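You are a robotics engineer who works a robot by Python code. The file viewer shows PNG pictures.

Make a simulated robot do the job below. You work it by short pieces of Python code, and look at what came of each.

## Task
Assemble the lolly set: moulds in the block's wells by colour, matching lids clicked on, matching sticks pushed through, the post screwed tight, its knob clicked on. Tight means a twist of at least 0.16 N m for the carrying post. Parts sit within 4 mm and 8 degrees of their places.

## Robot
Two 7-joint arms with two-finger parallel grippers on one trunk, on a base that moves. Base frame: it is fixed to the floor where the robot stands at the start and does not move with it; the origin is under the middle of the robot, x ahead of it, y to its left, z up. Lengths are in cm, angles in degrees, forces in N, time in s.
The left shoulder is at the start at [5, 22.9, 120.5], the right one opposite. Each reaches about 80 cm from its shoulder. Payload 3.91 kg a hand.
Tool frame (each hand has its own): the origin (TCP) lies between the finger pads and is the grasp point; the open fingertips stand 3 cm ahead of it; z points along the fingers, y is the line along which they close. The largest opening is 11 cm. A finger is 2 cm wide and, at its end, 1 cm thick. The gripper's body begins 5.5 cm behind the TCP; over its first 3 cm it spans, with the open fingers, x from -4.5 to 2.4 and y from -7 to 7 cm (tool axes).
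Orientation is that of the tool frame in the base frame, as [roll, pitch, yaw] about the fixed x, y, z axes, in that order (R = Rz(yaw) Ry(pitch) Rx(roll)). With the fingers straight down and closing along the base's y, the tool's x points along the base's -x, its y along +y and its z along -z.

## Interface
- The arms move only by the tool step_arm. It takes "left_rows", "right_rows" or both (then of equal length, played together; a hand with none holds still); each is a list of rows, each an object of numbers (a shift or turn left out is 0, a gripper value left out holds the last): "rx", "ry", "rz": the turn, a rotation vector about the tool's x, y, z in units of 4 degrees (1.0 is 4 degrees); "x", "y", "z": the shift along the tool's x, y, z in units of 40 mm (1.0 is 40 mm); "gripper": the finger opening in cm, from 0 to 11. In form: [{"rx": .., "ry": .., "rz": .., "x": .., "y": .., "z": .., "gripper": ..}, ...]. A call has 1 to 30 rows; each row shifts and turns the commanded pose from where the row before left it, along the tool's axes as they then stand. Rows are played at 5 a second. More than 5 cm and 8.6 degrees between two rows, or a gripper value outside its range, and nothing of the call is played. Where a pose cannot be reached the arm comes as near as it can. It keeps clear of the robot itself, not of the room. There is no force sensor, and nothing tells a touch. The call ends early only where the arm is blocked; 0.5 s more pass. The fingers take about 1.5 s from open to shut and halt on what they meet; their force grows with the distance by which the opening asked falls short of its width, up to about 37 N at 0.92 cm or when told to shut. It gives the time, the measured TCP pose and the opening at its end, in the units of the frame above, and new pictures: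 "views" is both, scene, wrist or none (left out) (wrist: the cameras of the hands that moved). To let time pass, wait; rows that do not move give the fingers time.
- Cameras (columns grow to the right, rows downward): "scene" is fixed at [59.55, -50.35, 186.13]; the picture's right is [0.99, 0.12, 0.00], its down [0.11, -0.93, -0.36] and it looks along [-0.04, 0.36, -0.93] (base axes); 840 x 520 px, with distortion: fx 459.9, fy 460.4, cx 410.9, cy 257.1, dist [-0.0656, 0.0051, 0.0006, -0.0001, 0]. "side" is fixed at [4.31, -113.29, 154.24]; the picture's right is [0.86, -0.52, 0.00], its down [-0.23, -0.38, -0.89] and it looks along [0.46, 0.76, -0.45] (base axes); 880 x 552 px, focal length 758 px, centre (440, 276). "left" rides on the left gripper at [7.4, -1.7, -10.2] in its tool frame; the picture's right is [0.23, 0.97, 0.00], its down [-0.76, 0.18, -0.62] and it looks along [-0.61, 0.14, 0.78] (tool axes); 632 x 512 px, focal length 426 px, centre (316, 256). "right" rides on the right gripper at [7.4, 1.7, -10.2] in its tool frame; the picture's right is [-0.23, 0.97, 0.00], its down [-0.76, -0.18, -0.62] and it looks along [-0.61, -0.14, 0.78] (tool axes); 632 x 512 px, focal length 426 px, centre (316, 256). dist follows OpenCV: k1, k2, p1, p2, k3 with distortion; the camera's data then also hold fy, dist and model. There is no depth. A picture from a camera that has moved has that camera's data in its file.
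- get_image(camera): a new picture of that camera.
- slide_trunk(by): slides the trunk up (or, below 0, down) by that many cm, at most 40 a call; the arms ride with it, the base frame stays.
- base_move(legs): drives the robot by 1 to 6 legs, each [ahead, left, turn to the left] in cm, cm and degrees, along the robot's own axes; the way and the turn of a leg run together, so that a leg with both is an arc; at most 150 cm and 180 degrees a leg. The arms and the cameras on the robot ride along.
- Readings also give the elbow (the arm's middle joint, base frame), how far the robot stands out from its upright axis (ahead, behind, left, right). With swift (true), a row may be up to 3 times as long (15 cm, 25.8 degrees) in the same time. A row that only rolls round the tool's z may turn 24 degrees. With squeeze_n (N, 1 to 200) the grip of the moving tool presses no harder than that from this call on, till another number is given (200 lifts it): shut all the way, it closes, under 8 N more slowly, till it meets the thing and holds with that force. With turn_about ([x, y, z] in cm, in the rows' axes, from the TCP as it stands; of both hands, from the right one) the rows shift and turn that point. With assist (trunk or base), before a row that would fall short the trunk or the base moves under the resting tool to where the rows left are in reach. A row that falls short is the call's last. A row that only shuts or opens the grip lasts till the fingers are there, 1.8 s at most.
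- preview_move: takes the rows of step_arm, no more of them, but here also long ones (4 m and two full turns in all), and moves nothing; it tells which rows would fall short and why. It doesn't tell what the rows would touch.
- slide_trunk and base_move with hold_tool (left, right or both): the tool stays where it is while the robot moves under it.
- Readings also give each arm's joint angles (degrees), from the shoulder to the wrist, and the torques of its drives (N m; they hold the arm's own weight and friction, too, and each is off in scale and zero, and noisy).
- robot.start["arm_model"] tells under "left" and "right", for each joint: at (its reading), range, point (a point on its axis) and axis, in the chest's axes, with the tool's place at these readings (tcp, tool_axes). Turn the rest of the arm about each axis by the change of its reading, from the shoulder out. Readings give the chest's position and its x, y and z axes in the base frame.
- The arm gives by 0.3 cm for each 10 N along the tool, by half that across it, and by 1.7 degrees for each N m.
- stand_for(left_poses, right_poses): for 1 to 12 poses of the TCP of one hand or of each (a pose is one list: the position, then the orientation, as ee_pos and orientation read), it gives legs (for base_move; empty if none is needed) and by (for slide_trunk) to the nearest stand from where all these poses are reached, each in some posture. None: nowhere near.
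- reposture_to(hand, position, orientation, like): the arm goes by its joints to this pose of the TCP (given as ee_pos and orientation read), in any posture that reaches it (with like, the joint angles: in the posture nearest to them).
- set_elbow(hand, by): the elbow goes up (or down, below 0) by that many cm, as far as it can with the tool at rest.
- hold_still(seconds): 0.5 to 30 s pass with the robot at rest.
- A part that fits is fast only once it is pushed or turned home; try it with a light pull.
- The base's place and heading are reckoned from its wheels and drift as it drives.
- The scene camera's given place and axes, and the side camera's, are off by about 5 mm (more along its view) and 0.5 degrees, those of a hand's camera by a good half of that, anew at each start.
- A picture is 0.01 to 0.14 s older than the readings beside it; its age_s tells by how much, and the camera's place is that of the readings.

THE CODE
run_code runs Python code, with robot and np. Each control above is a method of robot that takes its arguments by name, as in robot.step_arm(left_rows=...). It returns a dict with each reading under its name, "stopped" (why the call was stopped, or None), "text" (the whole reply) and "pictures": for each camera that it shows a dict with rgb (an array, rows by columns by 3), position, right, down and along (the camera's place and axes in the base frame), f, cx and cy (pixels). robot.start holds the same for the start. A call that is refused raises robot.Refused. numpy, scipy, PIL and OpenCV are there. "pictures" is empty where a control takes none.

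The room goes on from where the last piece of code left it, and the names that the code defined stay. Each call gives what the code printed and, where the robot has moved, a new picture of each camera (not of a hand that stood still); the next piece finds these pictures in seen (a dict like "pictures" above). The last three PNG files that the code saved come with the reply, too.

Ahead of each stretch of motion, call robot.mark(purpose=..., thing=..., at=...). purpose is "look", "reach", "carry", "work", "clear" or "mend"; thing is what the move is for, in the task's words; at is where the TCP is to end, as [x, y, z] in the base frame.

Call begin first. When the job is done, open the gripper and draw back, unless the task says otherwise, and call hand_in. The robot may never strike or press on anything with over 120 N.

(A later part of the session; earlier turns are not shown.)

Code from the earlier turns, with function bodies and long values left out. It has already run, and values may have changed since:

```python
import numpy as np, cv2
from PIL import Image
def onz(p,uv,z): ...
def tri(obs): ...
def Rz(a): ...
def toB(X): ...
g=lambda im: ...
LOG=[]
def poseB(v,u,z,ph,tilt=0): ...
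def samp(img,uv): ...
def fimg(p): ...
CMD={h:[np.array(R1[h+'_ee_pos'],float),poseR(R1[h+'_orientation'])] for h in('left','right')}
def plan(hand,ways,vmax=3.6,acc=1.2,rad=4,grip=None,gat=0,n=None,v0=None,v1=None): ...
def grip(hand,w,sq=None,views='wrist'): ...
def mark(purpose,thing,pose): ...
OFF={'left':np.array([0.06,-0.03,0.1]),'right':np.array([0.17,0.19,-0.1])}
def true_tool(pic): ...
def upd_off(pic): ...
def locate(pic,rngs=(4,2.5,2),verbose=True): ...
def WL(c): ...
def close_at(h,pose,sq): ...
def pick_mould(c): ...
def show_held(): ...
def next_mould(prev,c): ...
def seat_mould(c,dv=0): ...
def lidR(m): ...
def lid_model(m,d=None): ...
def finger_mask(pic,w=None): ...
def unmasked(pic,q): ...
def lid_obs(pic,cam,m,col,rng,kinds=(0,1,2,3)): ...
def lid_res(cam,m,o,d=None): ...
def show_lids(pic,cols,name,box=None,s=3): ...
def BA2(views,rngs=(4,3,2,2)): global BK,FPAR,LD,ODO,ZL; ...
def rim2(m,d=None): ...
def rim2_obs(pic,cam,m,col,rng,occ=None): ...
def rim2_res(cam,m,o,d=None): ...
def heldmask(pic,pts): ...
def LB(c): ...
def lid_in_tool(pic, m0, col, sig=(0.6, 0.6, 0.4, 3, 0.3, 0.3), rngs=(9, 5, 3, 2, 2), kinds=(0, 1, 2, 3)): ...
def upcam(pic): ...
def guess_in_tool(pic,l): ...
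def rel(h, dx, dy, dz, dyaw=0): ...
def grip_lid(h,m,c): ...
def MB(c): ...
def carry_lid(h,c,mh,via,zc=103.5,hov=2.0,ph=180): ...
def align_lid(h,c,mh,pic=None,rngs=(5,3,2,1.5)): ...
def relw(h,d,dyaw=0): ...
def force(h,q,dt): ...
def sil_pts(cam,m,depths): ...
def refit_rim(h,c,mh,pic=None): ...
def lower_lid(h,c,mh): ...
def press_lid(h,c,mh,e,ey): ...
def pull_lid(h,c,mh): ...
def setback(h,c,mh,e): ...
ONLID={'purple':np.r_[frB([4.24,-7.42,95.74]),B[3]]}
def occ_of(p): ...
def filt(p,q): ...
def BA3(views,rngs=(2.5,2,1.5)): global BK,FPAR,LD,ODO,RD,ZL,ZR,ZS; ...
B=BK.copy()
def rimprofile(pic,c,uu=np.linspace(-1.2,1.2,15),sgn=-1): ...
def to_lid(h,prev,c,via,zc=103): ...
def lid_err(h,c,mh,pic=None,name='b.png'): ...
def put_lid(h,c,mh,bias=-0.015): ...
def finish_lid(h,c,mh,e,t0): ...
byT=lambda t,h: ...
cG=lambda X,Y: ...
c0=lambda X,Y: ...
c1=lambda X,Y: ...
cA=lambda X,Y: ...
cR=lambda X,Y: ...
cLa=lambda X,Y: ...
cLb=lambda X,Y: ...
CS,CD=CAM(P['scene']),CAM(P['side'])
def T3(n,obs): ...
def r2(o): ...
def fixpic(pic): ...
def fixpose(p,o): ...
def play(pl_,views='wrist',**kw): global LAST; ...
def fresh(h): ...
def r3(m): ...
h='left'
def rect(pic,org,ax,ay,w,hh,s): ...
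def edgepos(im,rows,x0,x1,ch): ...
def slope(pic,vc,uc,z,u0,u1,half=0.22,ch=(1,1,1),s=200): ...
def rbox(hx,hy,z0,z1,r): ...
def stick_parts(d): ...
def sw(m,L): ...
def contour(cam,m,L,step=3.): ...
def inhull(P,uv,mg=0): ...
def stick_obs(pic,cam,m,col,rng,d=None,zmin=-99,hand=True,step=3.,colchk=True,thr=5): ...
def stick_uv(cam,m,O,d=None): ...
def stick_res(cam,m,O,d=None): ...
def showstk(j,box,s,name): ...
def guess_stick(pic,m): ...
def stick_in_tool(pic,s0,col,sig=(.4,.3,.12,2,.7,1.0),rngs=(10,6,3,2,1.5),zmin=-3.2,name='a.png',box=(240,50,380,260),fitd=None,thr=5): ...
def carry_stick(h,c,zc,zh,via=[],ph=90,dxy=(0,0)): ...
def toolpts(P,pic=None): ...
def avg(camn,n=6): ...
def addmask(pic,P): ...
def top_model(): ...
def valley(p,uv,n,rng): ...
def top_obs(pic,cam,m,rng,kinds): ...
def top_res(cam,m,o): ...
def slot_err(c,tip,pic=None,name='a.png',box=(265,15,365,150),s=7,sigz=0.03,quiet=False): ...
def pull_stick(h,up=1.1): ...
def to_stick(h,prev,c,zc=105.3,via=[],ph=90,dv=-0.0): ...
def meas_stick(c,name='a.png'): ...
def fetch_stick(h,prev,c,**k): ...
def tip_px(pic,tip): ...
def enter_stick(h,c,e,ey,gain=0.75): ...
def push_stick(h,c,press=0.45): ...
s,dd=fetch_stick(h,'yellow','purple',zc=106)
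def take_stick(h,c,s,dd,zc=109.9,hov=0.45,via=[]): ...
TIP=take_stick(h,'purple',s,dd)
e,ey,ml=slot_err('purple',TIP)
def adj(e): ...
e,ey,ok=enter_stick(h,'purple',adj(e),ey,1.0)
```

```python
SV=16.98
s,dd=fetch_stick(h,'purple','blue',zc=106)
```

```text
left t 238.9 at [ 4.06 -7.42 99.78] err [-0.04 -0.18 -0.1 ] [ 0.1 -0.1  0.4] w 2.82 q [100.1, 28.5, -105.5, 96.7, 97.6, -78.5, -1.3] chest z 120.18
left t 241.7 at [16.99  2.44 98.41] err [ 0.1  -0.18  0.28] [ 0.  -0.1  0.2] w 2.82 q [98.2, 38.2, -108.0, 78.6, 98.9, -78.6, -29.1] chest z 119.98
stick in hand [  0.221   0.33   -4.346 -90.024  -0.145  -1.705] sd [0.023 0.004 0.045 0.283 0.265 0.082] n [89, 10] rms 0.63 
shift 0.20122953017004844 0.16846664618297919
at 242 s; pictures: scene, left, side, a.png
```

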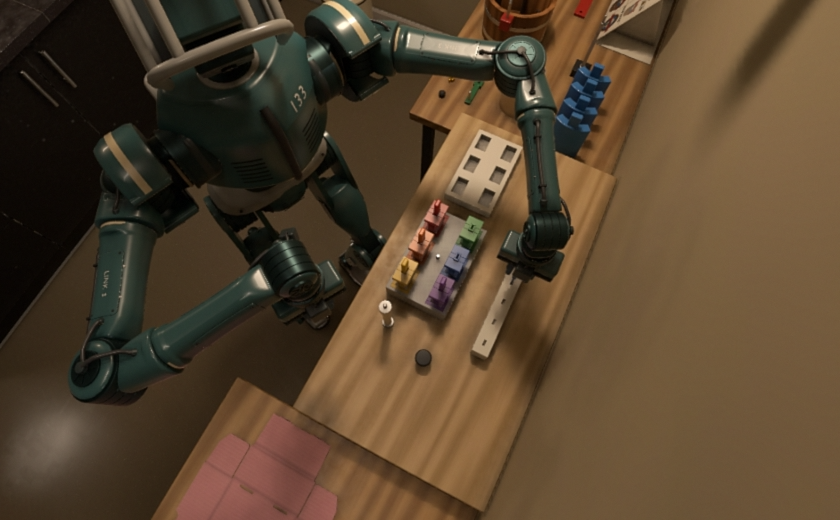

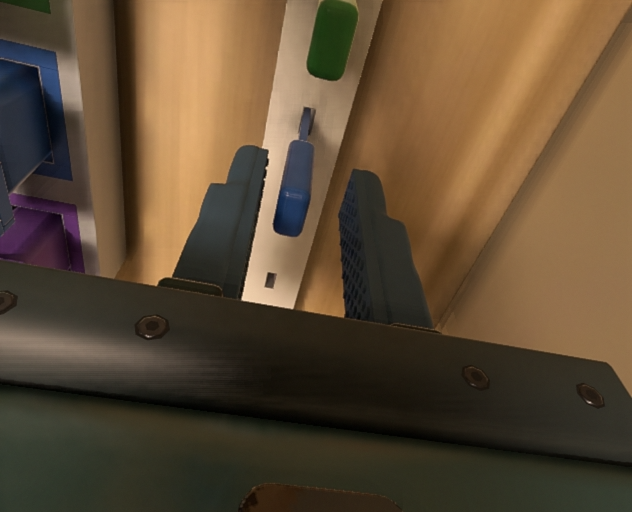

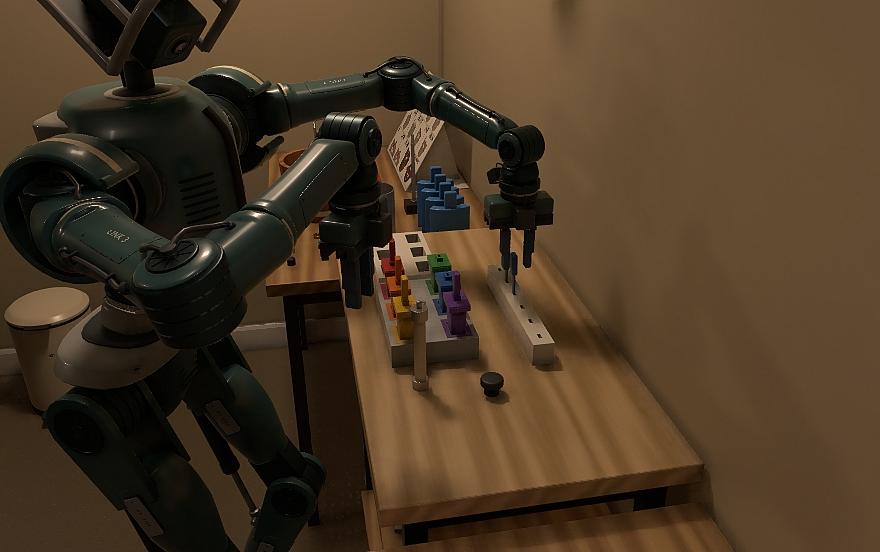

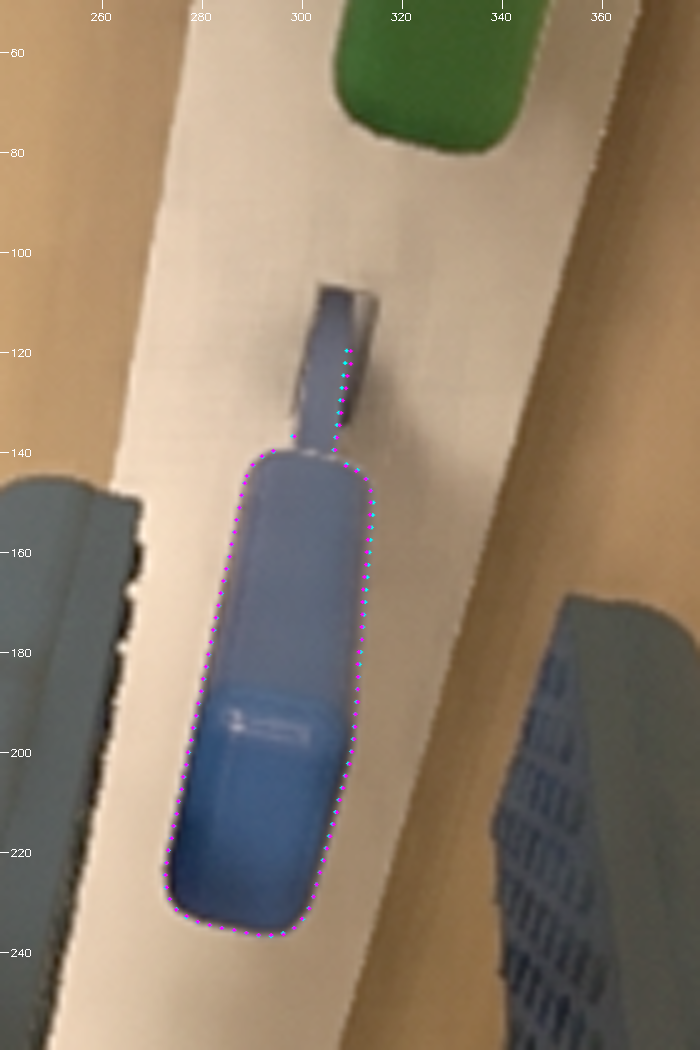

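```python
s[2]=-4.34; dd=np.array([0.15,0.13]); OFF['left']=np.array([0.07,-0.18,0.17])
TIP=take_stick(h,'blue',s,dd)
e,ey,ml=slot_err('blue',TIP); ONLID['blue']=ml[:4].copy()
```

```text
left t 242.5 at [16.77  2.76 98.4 ] err [ 0.01 -0.01  0.27] [ 0.  -0.1  0.2] w 0.91 q [98.2, 38.8, -108.0, 79.4, 98.7, -78.5, -28.9] chest z 119.98
left t 245.3 at [  4.16   0.14 108.4 ] err [-0.01 -0.01  0.2 ] [ 0.  -0.1  0.2] w 0.91 q [110.4, 42.4, -102.8, 106.5, 104.5, -87.0, -5.5] chest z 120.17
tip x 0.0 nan
blue slot [ 4.24   0.005 96.446] tilt [ 0. -0.] n [33, 80] rms [0.31, 0.69] | tool [  4.18    0.065 108.349] off [ 0.01 -0.08  0.15] up [-0.21  0.03] 
  TO GO [ 0.026 -0.054 -0.433] yaw 0.02
at 245 s; pictures: scene, left, side, a.png
```

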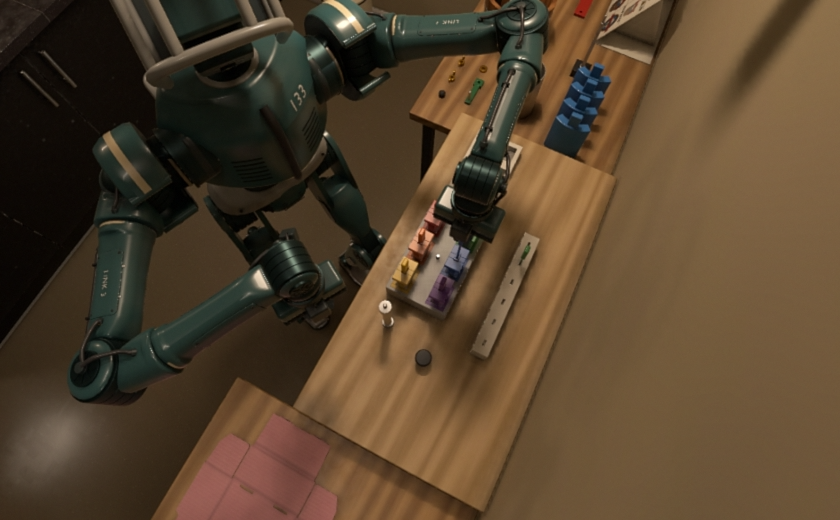

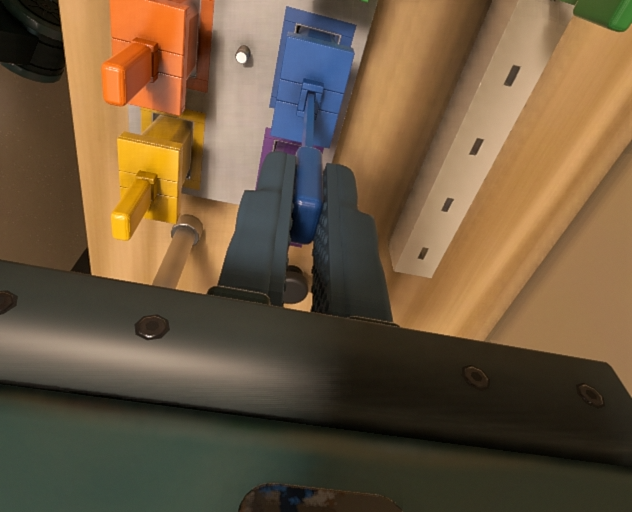

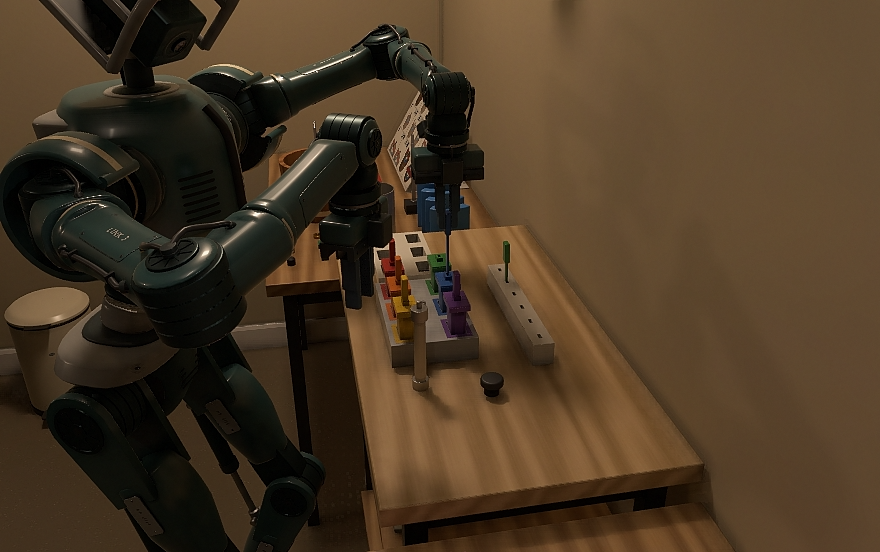

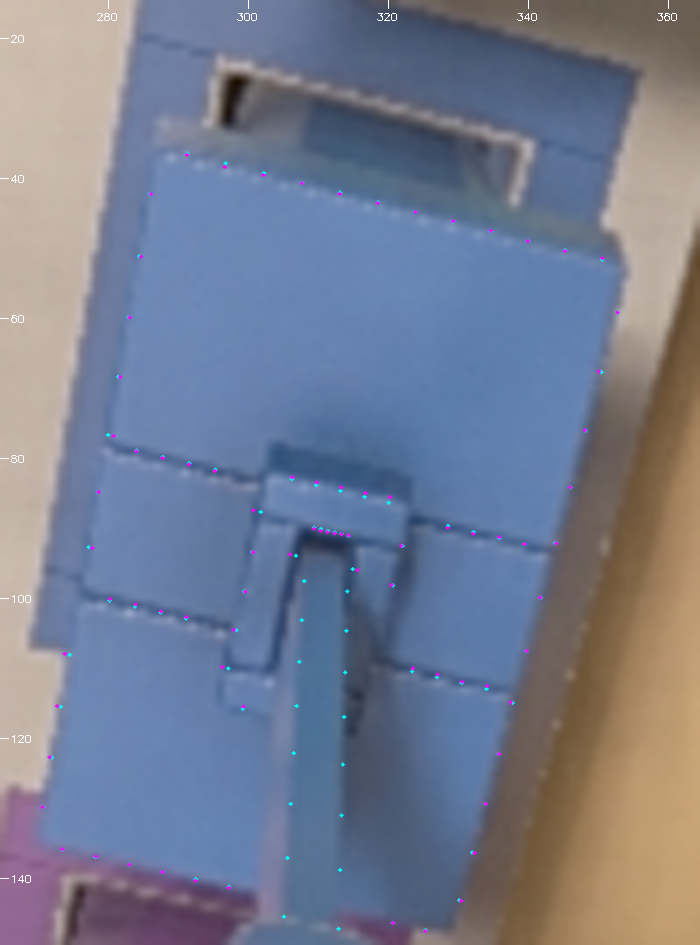

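```python
pic=LOG[-1]; cam=upcam(pic)
print(samp(fimg(pic),np.array([[311,y] for y in np.arange(88,98,0.5)])).sum(1).round(0))
print(onz(cam,np.array([311,92.8]),TIP[2]+0.1)[0]-0.5)
for p in LOG:
    if p['t'] in (193.1,210.5,222.8,234.3,245.3):
        a=samp(fimg(p),np.array([[304,y] for y in np.arange(235,256,0.25)])); d=np.linalg.norm(a[4:]-a[:-4],axis=1)
        b=samp(fimg(p),np.array([[310,y] for y in np.arange(142,158,0.25)])); d2=np.linalg.norm(b[4:]-b[:-4],axis=1)
        print(p['t'],235.5+0.25*d.argmax(),142.5+0.25*d2.argmax())
```

```text
[304. 299. 295. 266. 237. 190. 142. 118.  94. 107. 120. 149. 179. 191. 203. 209. 214. 220. 226. 229.]
0.05448881454379606
193.1 246.5 147.5
210.5 247.5 150.5
222.8 249.5 152.5
234.3 247.5 149.5
245.3 243.5 146.5
at 245 s; pictures: none, as the robot has not moved
```

```python
e[1]-=0.025; TIP[0]=0.025
e,ey,ok=enter_stick(h,'blue',adj(e),ey,1.0)
if ok: print('home',push_stick(h,'blue'))
```

```text
aim [-0.044 -0.068 -0.433]
left t 246.7 at [  4.09   0.05 107.56] err [-0.04 -0.03  0.12] [ 0.  -0.   0.2] w 0.91 q [109.6, 42.3, -103.0, 106.5, 103.8, -86.3, -5.4] chest z 120.17
blue slot [ 4.251  0.001 96.444] tilt [-0.1  0.1] n [32, 81] rms [0.36, 0.7] | tool [  4.225  -0.046 107.643] off [ 0.1  -0.12  0.21] up [-0.15  0.01] 
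  TO GO [0.005 0.023 0.271] yaw -0.04
force [-0.759  0.436  1.205]
left t 248.8 at [  4.12   0.15 100.71] err [0.   0.05 0.58] [-0.1 -0.2  0.2] w 0.91 q [102.9, 42.1, -107.3, 107.8, 96.3, -79.0, -3.9] chest z 120.37
located [  4.165   0.018 100.899] rot [-0.173 -0.383  0.305] off [ 0.044 -0.08   0.765] dv [-0.047  0.117  0.1    0.071  0.036 -0.033] n 30 rms 0.372
force [-0.487  2.001 12.009] home z 100.79
home True
at 249 s; pictures: scene, left, side, a.png, b.png
```

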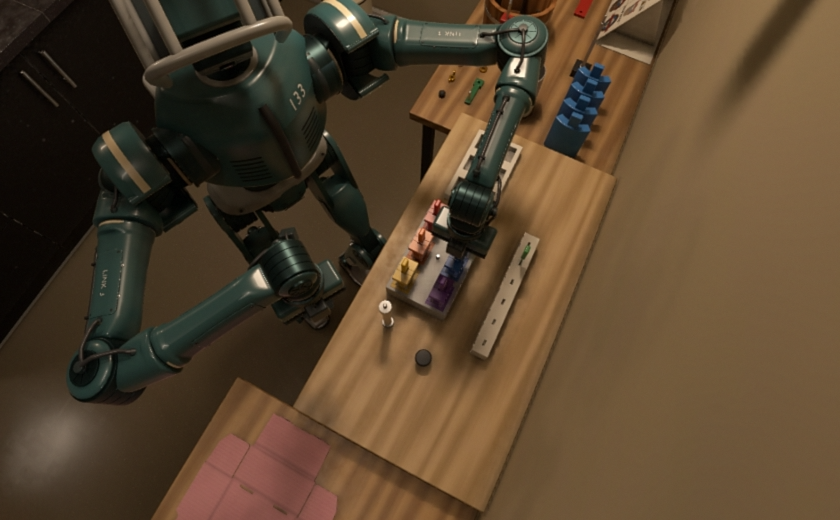

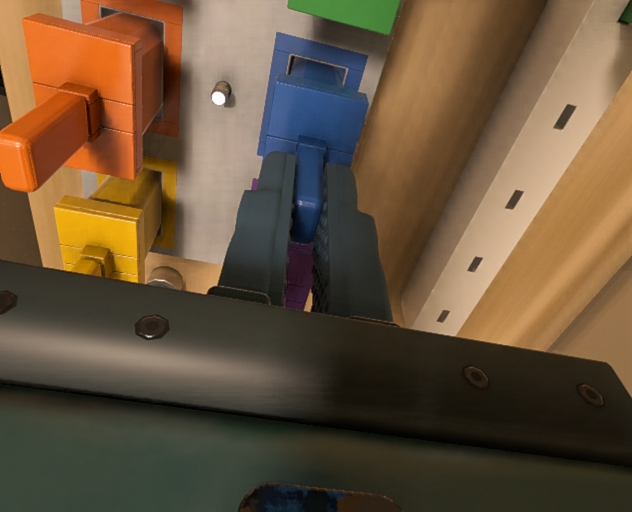

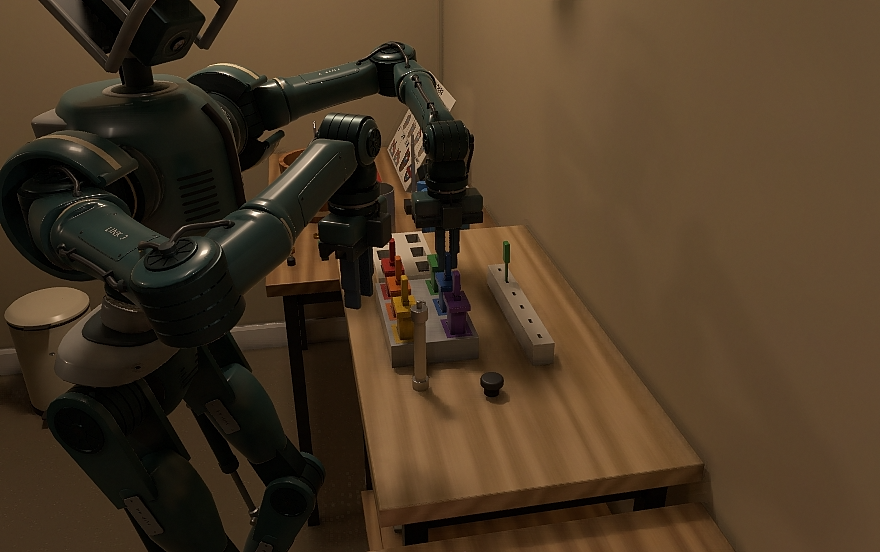

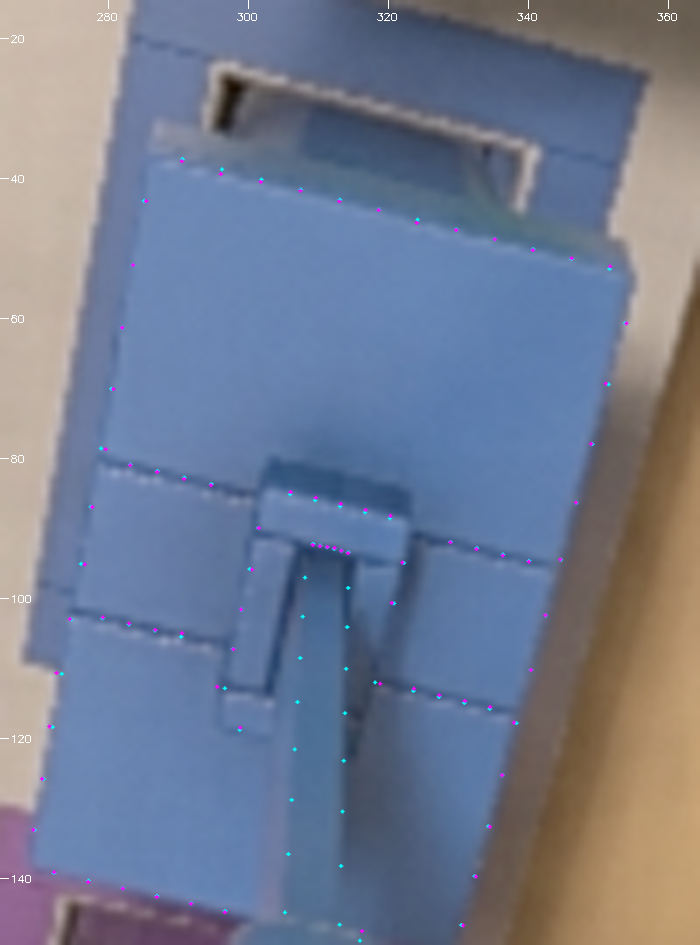

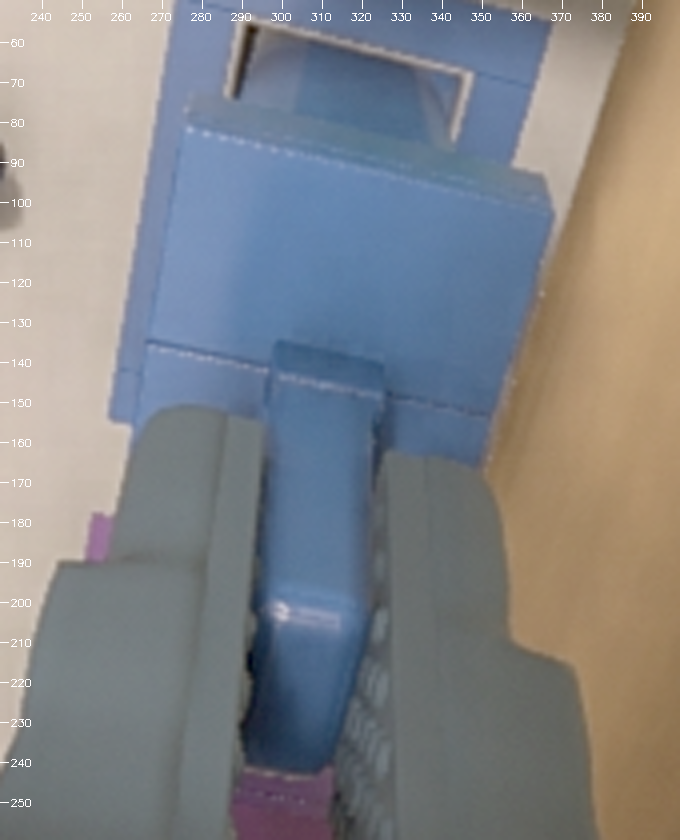

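```python
SV=16.92; OFF['left']=np.array([0.08,-0.14,0.2])
s,dd=fetch_stick(h,'blue','green',zc=106)
```

```text
left t 249.7 at [  4.1    0.3  100.07] err [-0.02  0.2  -0.06] [-0.1 -0.2  0.2] w 2.79 q [102.4, 42.3, -107.6, 108.1, 95.6, -78.4, -3.7] chest z 120.45
left t 252.4 at [16.62  7.49 98.05] err [-0.22 -0.1  -0.05] [-0.1 -0.1  0.2] w 2.79 q [98.1, 46.5, -108.0, 84.0, 96.9, -78.5, -31.6] chest z 120.09
stick in hand [  0.165   0.087  -4.041 -89.931  -0.023  -2.029] sd [0.023 0.004 0.043 0.307 0.268 0.086] n [91, 10] rms 0.96 
shift 0.14496622286607164 -0.10538200773292034
at 252 s; pictures: scene, left, side, a.png
```

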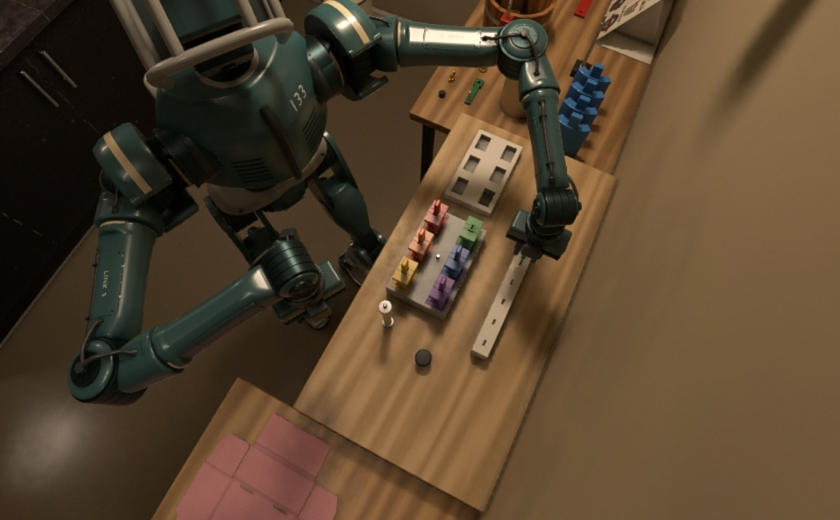

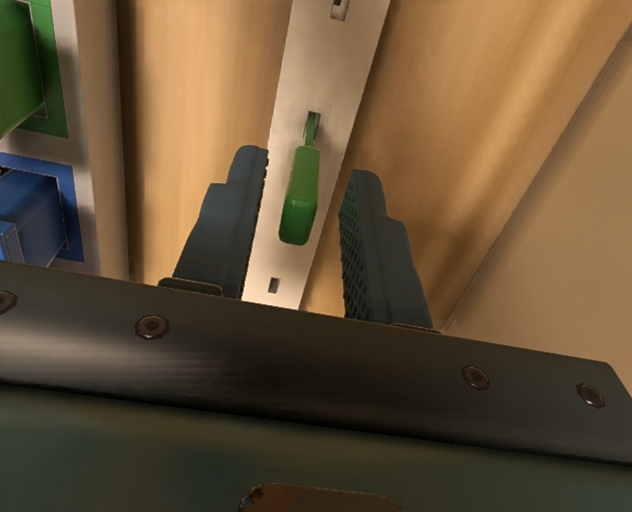

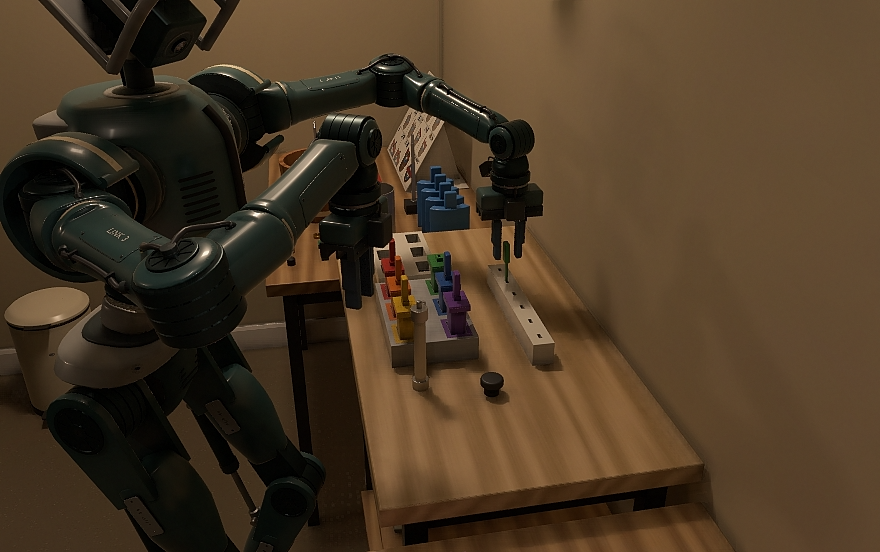

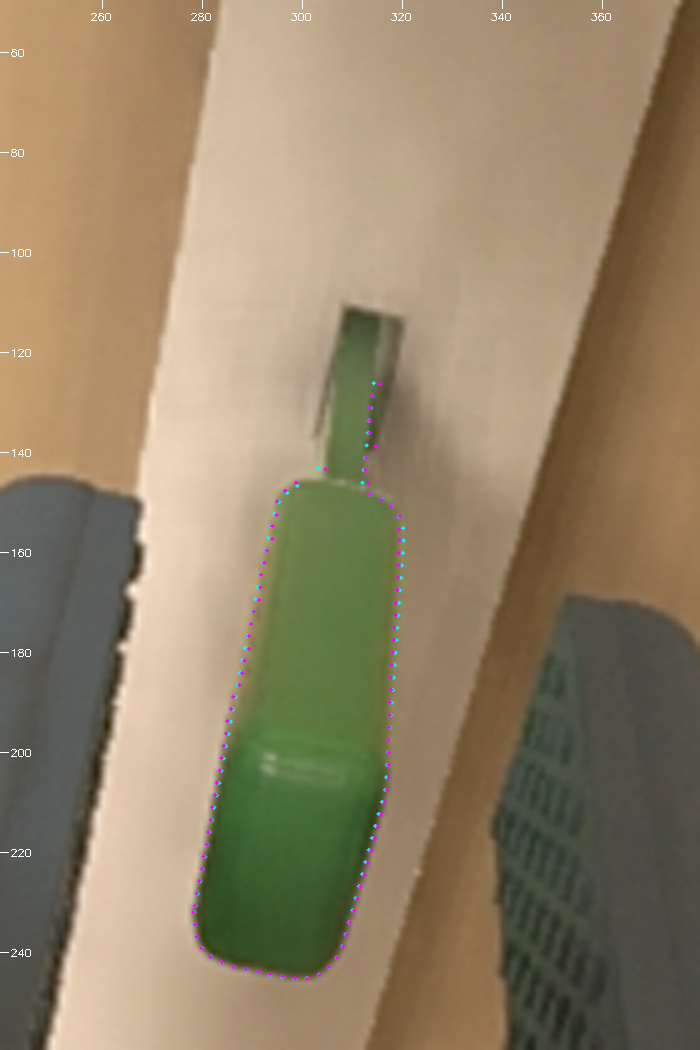

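```python
s[2]=-4.12; dd=np.array([0.08,-0.08]); OFF['left']=np.array([0.06,-0.14,0.17])
TIP=take_stick(h,'green',s,dd)
e,ey,ml=slot_err('green',TIP); ONLID['green']=ml[:4].copy()
```

```text
left t 253.3 at [16.86  7.45 98.01] err [-0.06 -0.22 -0.09] [-0.1 -0.2  0.2] w 0.92 q [98.1, 46.5, -107.9, 83.8, 96.9, -78.6, -31.9] chest z 120.09
left t 256.2 at [  3.92   7.7  108.04] err [-0.22 -0.01  0.06] [-0.1 -0.1  0.2] w 0.92 q [111.4, 56.7, -103.0, 114.7, 102.6, -89.7, -11.1] chest z 120.39
tip x 0.0 nan
green slot [ 4.194  7.546 96.451] tilt [-0.   0.1] n [43, 80] rms [0.28, 0.65] | tool [  4.048   7.664 108.208] off [-0.08 -0.05  0.23] up [-0.13  0.1 ] 
  TO GO [ 0.129 -0.099 -0.508] yaw -0.13
at 256 s; pictures: scene, left, side, a.png
```

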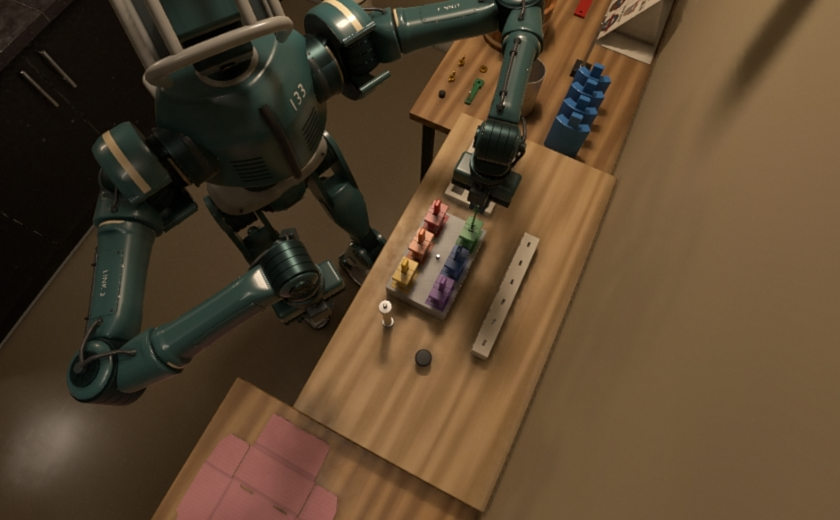

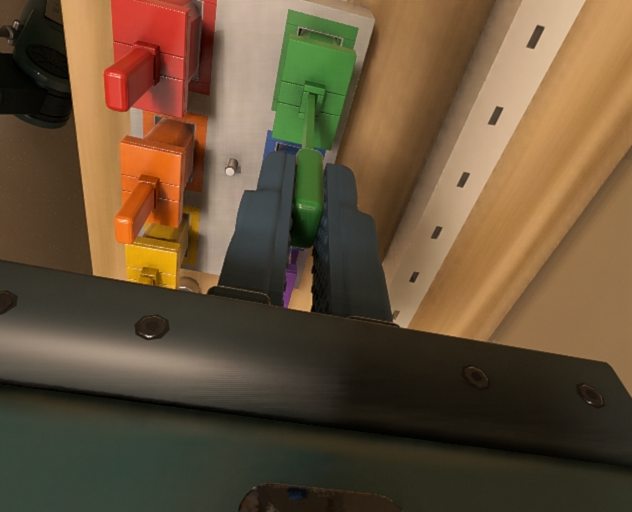

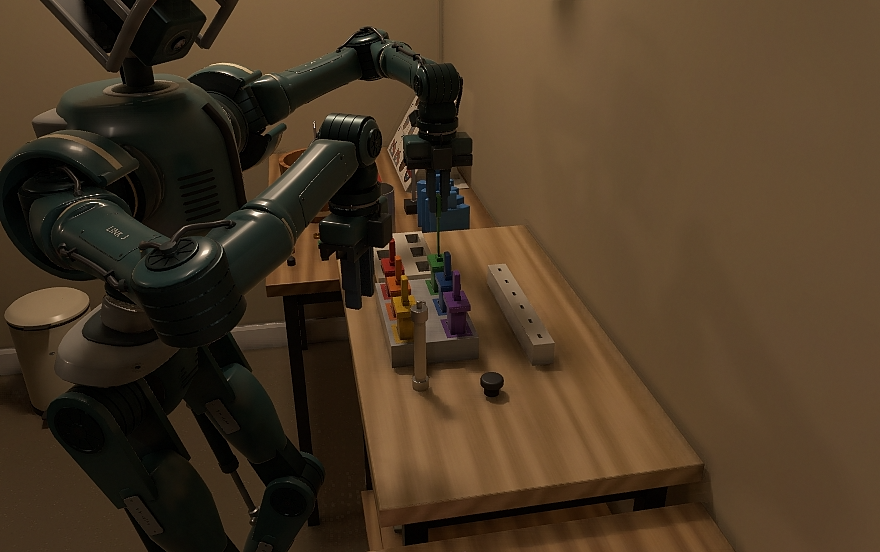

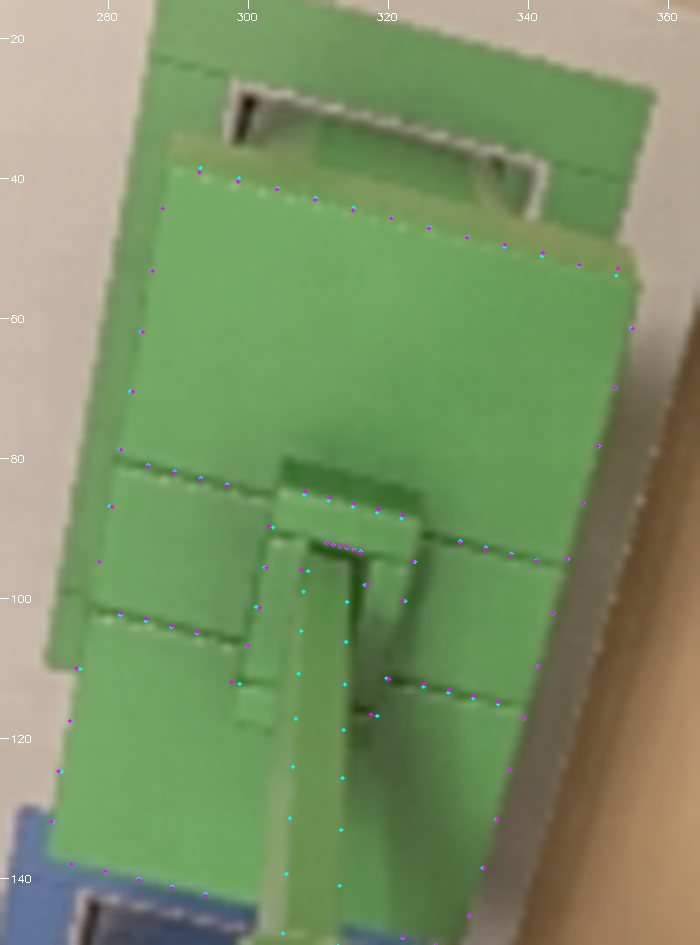

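```python
print(onz(upcam(LOG[-1]),np.array([311,94.3]),TIP[2]+0.1)[0]-0.5)
TIP[0]=0.05; e[:2]=[0.045,-0.13]
e,ey,ok=enter_stick(h,'green',e,ey,1.0)
if ok: print('home',push_stick(h,'green'))
```

```text
0.05156011896999502
left t 257.4 at [  4.01   7.71 107.25] err [-0.17  0.13  0.11] [-0.1 -0.2  0.3] w 0.92 q [110.3, 56.4, -103.4, 114.5, 101.6, -88.8, -10.9] chest z 120.39
green slot [ 4.204  7.538 96.449] tilt [-0.2 -0. ] n [47, 79] rms [0.42, 0.83] | tool [  4.223   7.46  107.404] off [ 0.05 -0.12  0.26] up [-0.09  0.07] 
  TO GO [-0.03   0.04   0.295] yaw -0.2
force [ 0.675  1.568 -0.006]
left t 259.7 at [  4.14   7.53 100.47] err [-0.02 -0.06  0.61] [-0.1 -0.2  0.2] w 0.92 q [103.1, 56.2, -108.0, 115.4, 93.4, -80.5, -9.9] chest z 120.63
located [  4.268   7.398 100.592] rot [-0.157 -0.256  0.32 ] off [ 0.109 -0.184  0.733] dv [ 0.098  0.12   0.129  0.072 -0.01  -0.06 ] n 29 rms 0.20400000000000001
force [-0.243 -0.799 10.141] home z 100.57000000000001
home True
at 260 s; pictures: scene, left, side, a.png, b.png
```

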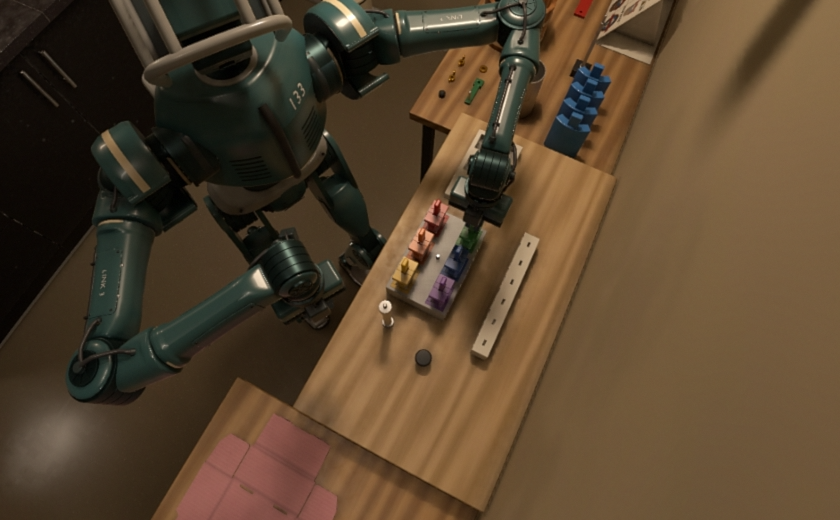

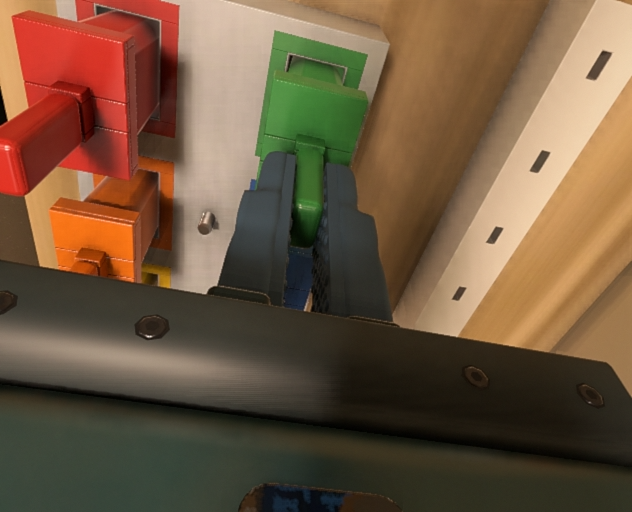

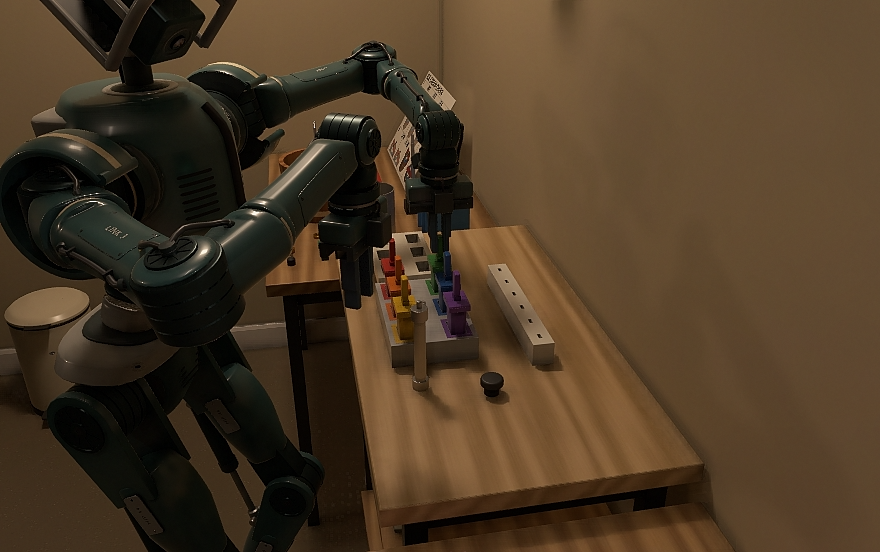

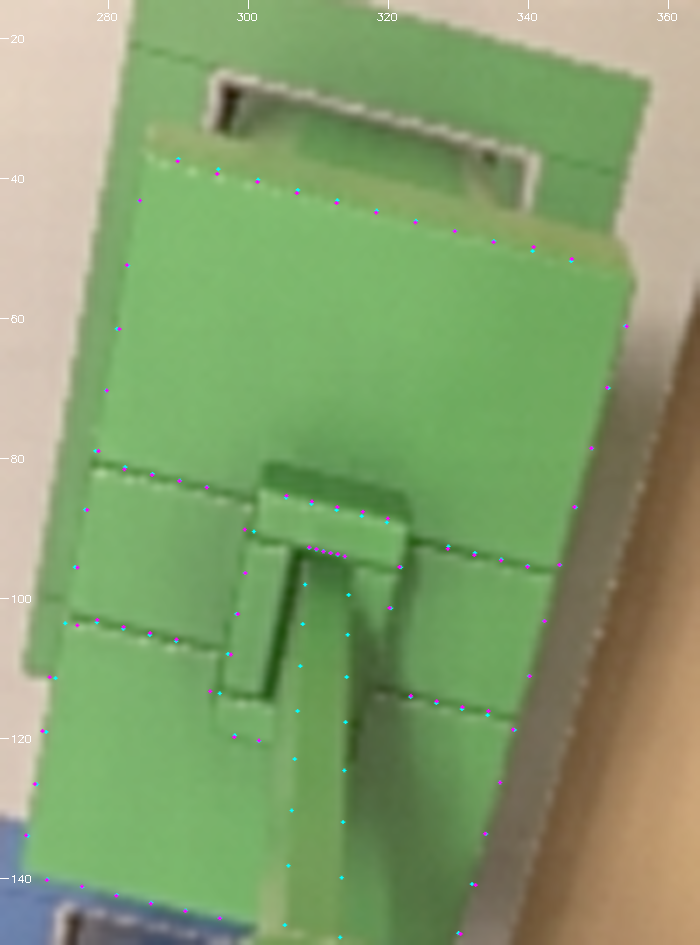

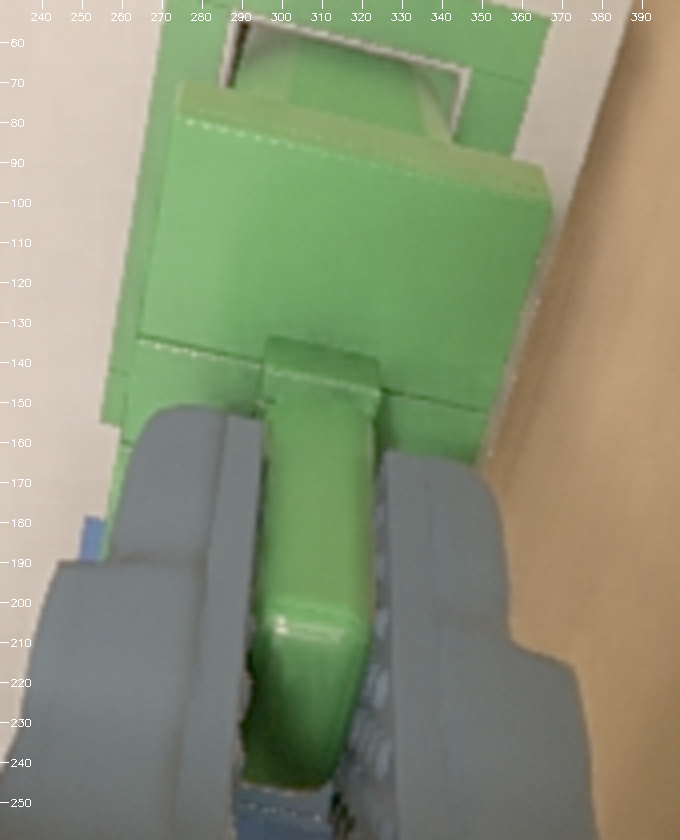

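```python
def tgtT(h,v,u,z,ph,tilt):
    o=OFF[h]; return poseB(v-o[0],u-o[1],z-o[2],ph,tilt)
def hand_pts(w):
    gap=(w+0.17)/2; P=[]
    for sy in(-1,1):
        for z in np.arange(3.02,-5.6,-0.5):
            th=1.05 if z>0.25 else (1.4 if z>-3 else 1.9)
            for x in(-1,0,1):
                for y in(gap,gap+th): P.append([x,sy*y,z])
    for x in np.arange(-4.5,2.5,1.15):
        for y in np.arange(-7,7.1,1):
            for z in(-5.5,-7,-8.5): P.append([x,y,z])
    for x in(5,7.4,10):
        for y in(-4,0,4):
            for z in(-8.5,-11,-13.5): P.append([x,y,z])
    return np.array(P)
def obstacles():
    O=[('block',[0,0,88.18],[7.13,11.1,2.08]),('tray',[0,24,88.1],[8,11,2.1]),('table',[9,0,85],[22,60,1.1])]
    for c in ONLID:
        v,u=WL(c); O+=[(c+' mould',[v,u,92.6],[1.45,2.35,2.4]),(c+' lid',[v,u,95.15],[1.8,2.7,0.53]),(c+' stick',[v,u,98.05],[0.6,0.95,2.4])]
    return O
def clearance(poses,w,skip=(),extra=[],P=None):
    P=hand_pts(w) if P is None else P; best={}
    for k,(p,R) in enumerate(poses):
        X=(P@R.T+p-np.r_[B[:2],0])@Rz(B[3])
        for n,c,hf in obstacles()+extra:
            if n in skip: continue
            d=np.abs(X-c)-hf; d=(np.linalg.norm(np.clip(d,0,None),axis=1)+np.minimum(d.max(1),0)).min()
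            if d<best.get(n,(99,))[0]: best[n]=(round(float(d),2),k)
    return sorted(best.items(),key=lambda x:x[1])[:6]
PHL,TL=82,-40
wH=tgtT('left',0.15,11.15,93.2+0.45,PHL,TL)
Rh=wH[1]; print('lowest fingertip corner',toB(wH[0]+Rh@np.array([1,0,3.02])+Rz(B[3])@OFF['left']),'camera',toB(wH[0]+Rh@np.array([7.4,-1.7,-10.2])))
w0=CMD['left'][0].copy(); w0[2]=105.5
ways=[(w0,CMD['left'][1]),tgtT('left',1.5,16,104,86,-22),(wH[0]-4.5*Rh[:,2]+[0,0,1.0],Rh),wH]
aL=plan('left',ways,vmax=2.6,acc=0.8,rad=2.5,v1=0.4); print(len(aL[0]),robot.preview_move(left_rows=aL[0])['text'])
print(clearance(aL[1],2.2))
print(np.array([toB(p) for p,R in aL[1]]).round(1).tolist())
for uv1,uv2 in [((480,130),(421,233)),((522,147),None),((446,195),None),((488,215),None)]:
    print(toB(onz(CS,np.array(uv1,float),89.3)))
print(toB(tri([(CS,np.array([522,147.])),(CD,np.array([421.,231]))])[0]) if isinstance(tri([(CS,np.array([522,147.])),(CD,np.array([421.,231]))]),tuple) else toB(tri([(CS,np.array([522,147.])),(CD,np.array([421.,231]))])))
```

```text
lowest fingertip corner [-0.014  9.986 90.694] camera [ 0.108 23.633 96.537]
16 every row is in reach
[('green lid', (0.2, 12)), ('red mould', (0.24, 15)), ('block', (0.26, 15)), ('green mould', (0.38, 15)), ('red lid', (0.48, 12)), ('green stick', (0.55, 0))]
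[[4.2, 7.6, 100.7], [4.2, 7.6, 102.2], [4.1, 7.7, 104.2], [3.8, 8.7, 105.1], [3.2, 10.5, 104.9], [2.6, 12.4, 104.6], [2.0, 14.2, 104.2], [1.5, 15.5, 103.5], [1.2, 15.6, 102.3], [0.9, 15.1, 100.7], [0.7, 14.6, 99.1], [0.5, 13.8, 97.5], [0.3, 12.9, 96.0], [0.2, 12.2, 94.8], [0.1, 11.6, 94.0], [0.1, 11.3, 93.5]]
[-5.434 36.487 89.3  ]
[ 5.976 36.662 89.3  ]
[-5.143 15.661 89.3  ]
[ 5.864 15.38  89.3  ]
[ 5.946 37.215 88.55 ]
at 260 s; pictures: scene, side
```

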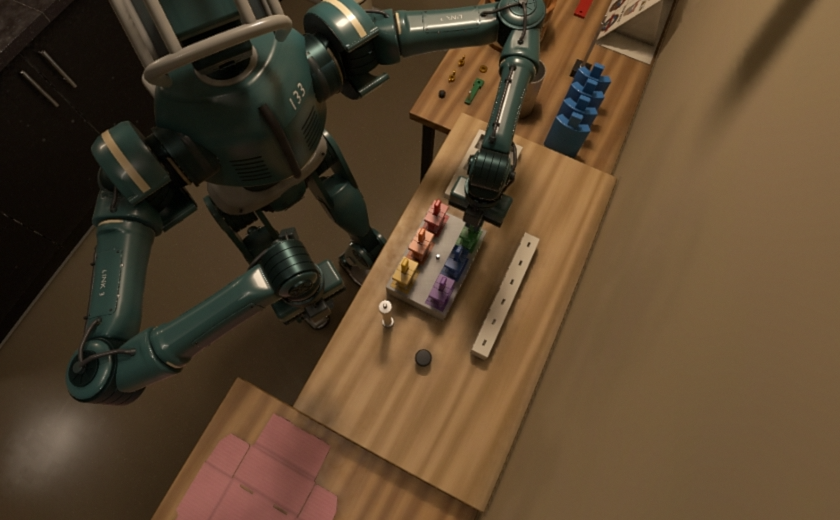

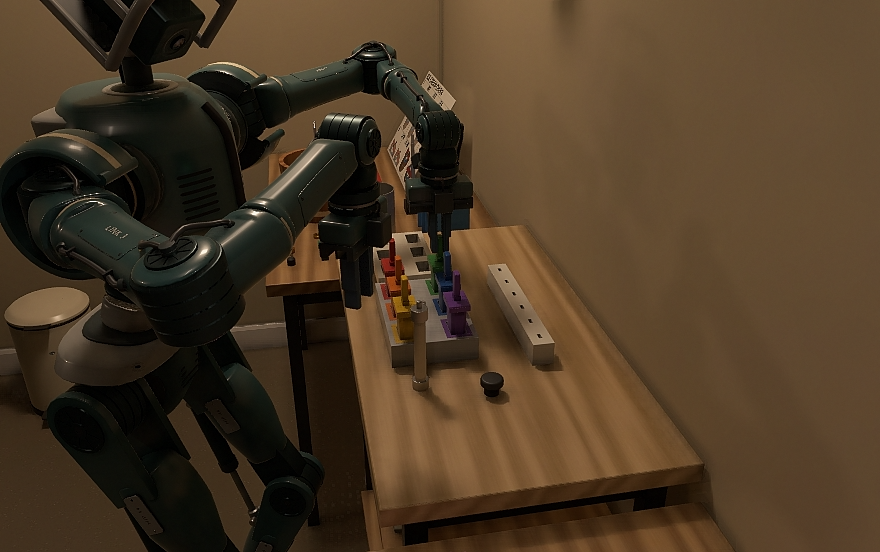

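```python
wH=tgtT('left',0.2,11.4,93.2+0.45,PHL,TL)
ways=[(w0,CMD['left'][1]),tgtT('left',1.6,15.5,103.5,86,-24),tgtT('left',0.65,14.8,96.6,PHL,TL),wH]
aL=plan('left',ways,vmax=2.6,acc=0.8,rad=2.8,v1=0.4); print(len(aL[0]),robot.preview_move(left_rows=aL[0])['text'])
print(clearance(aL[1],1.9),clearance(aL[1][4:],1.9))
print(np.array([toB(p) for p,R in aL[1]]).round(1).tolist())
print('lowest fingertip corner',toB(wH[0]+Rh@np.array([1,0,3.02])+Rz(B[3])@OFF['left']))
```

```text
15 every row is in reach
[('block', (0.26, 14)), ('green stick', (0.4, 0)), ('red mould', (0.44, 14)), ('green lid', (0.57, 14)), ('green mould', (0.67, 14)), ('red lid', (1.06, 14))] [('block', (0.26, 10)), ('red mould', (0.44, 10)), ('green lid', (0.57, 10)), ('green mould', (0.67, 10)), ('red lid', (1.06, 10)), ('green stick', (1.54, 0))]
[[4.2, 7.6, 100.7], [4.2, 7.6, 102.4], [4.1, 7.8, 104.3], [3.8, 8.8, 105.1], [3.2, 10.5, 104.7], [2.7, 12.2, 104.3], [2.1, 13.9, 103.8], [1.6, 15.1, 102.9], [1.3, 15.4, 101.3], [1.0, 15.2, 99.1], [0.7, 14.8, 97.2], [0.5, 13.9, 95.7], [0.3, 12.8, 94.6], [0.2, 12.0, 93.9], [0.1, 11.5, 93.5]]
lowest fingertip corner [ 0.036 10.236 90.694]
at 260 s; pictures: scene, side
```

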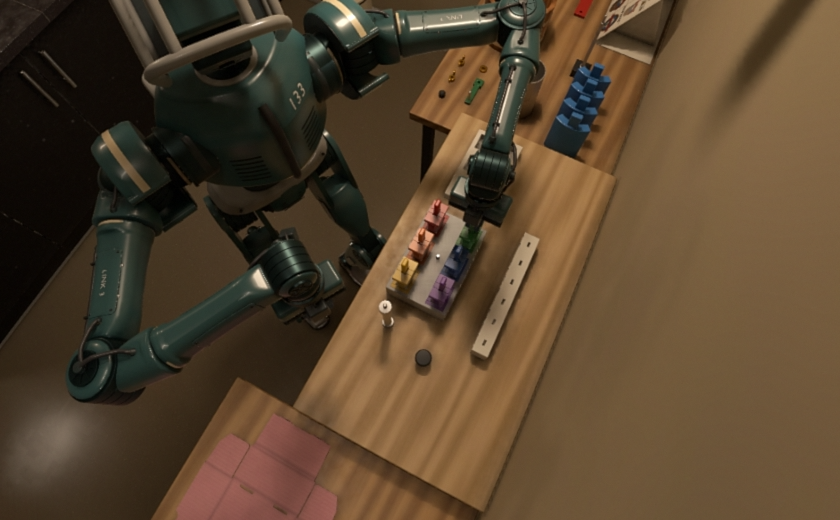

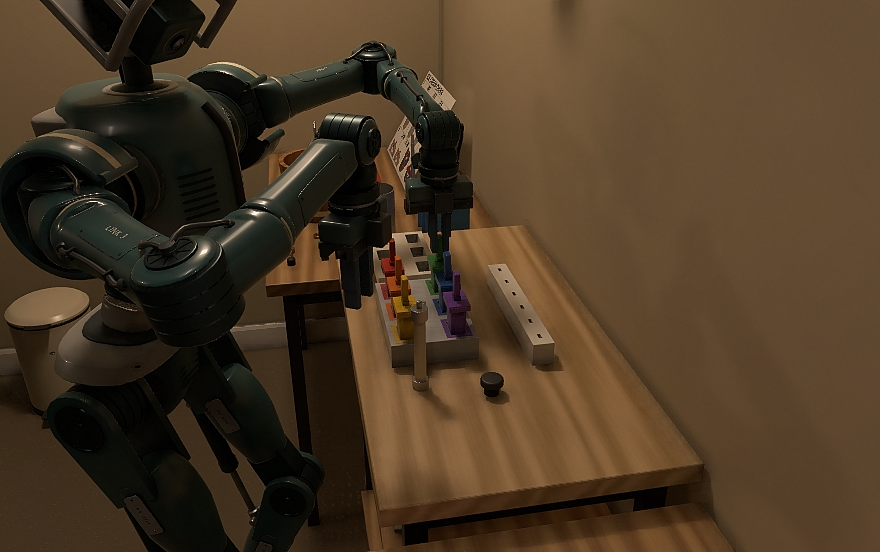

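```python
mark('clear','green stick',(w0,)); grip('left',2.0,views='none')
mark('reach','block',wH); play({'left':aL})
pic=LOG[-1]; locate(pic)
Image.fromarray(g(pic['rgb'])).resize((1264,1024),Image.BICUBIC).save('a.png')
```

```text
left t 260.3 at [ 4.11  7.56 99.89] err [-0.05 -0.03  0.03] [ 0.  -0.2  0.2] w 2.02 q [102.7, 56.4, -108.3, 115.7, 92.8, -80.0, -9.7] chest z 120.6
left t 263.8 at [ 0.11 11.48 93.43] err [-0.03 -0.06 -0.05] [ 0.1  0.1 -0. ] w 2.02 q [89.5, 84.2, -114.8, 120.5, 112.9, -40.7, -59.1] chest z 120.35
located [ 0.223 11.448 93.575] rot [0.085 0.16  0.065] off [ 0.083 -0.092  0.095] dv [ 0.124 -0.01   0.088  0.001 -0.045 -0.011] n 17 rms 0.162
at 264 s; pictures: scene, left, side, a.png
```

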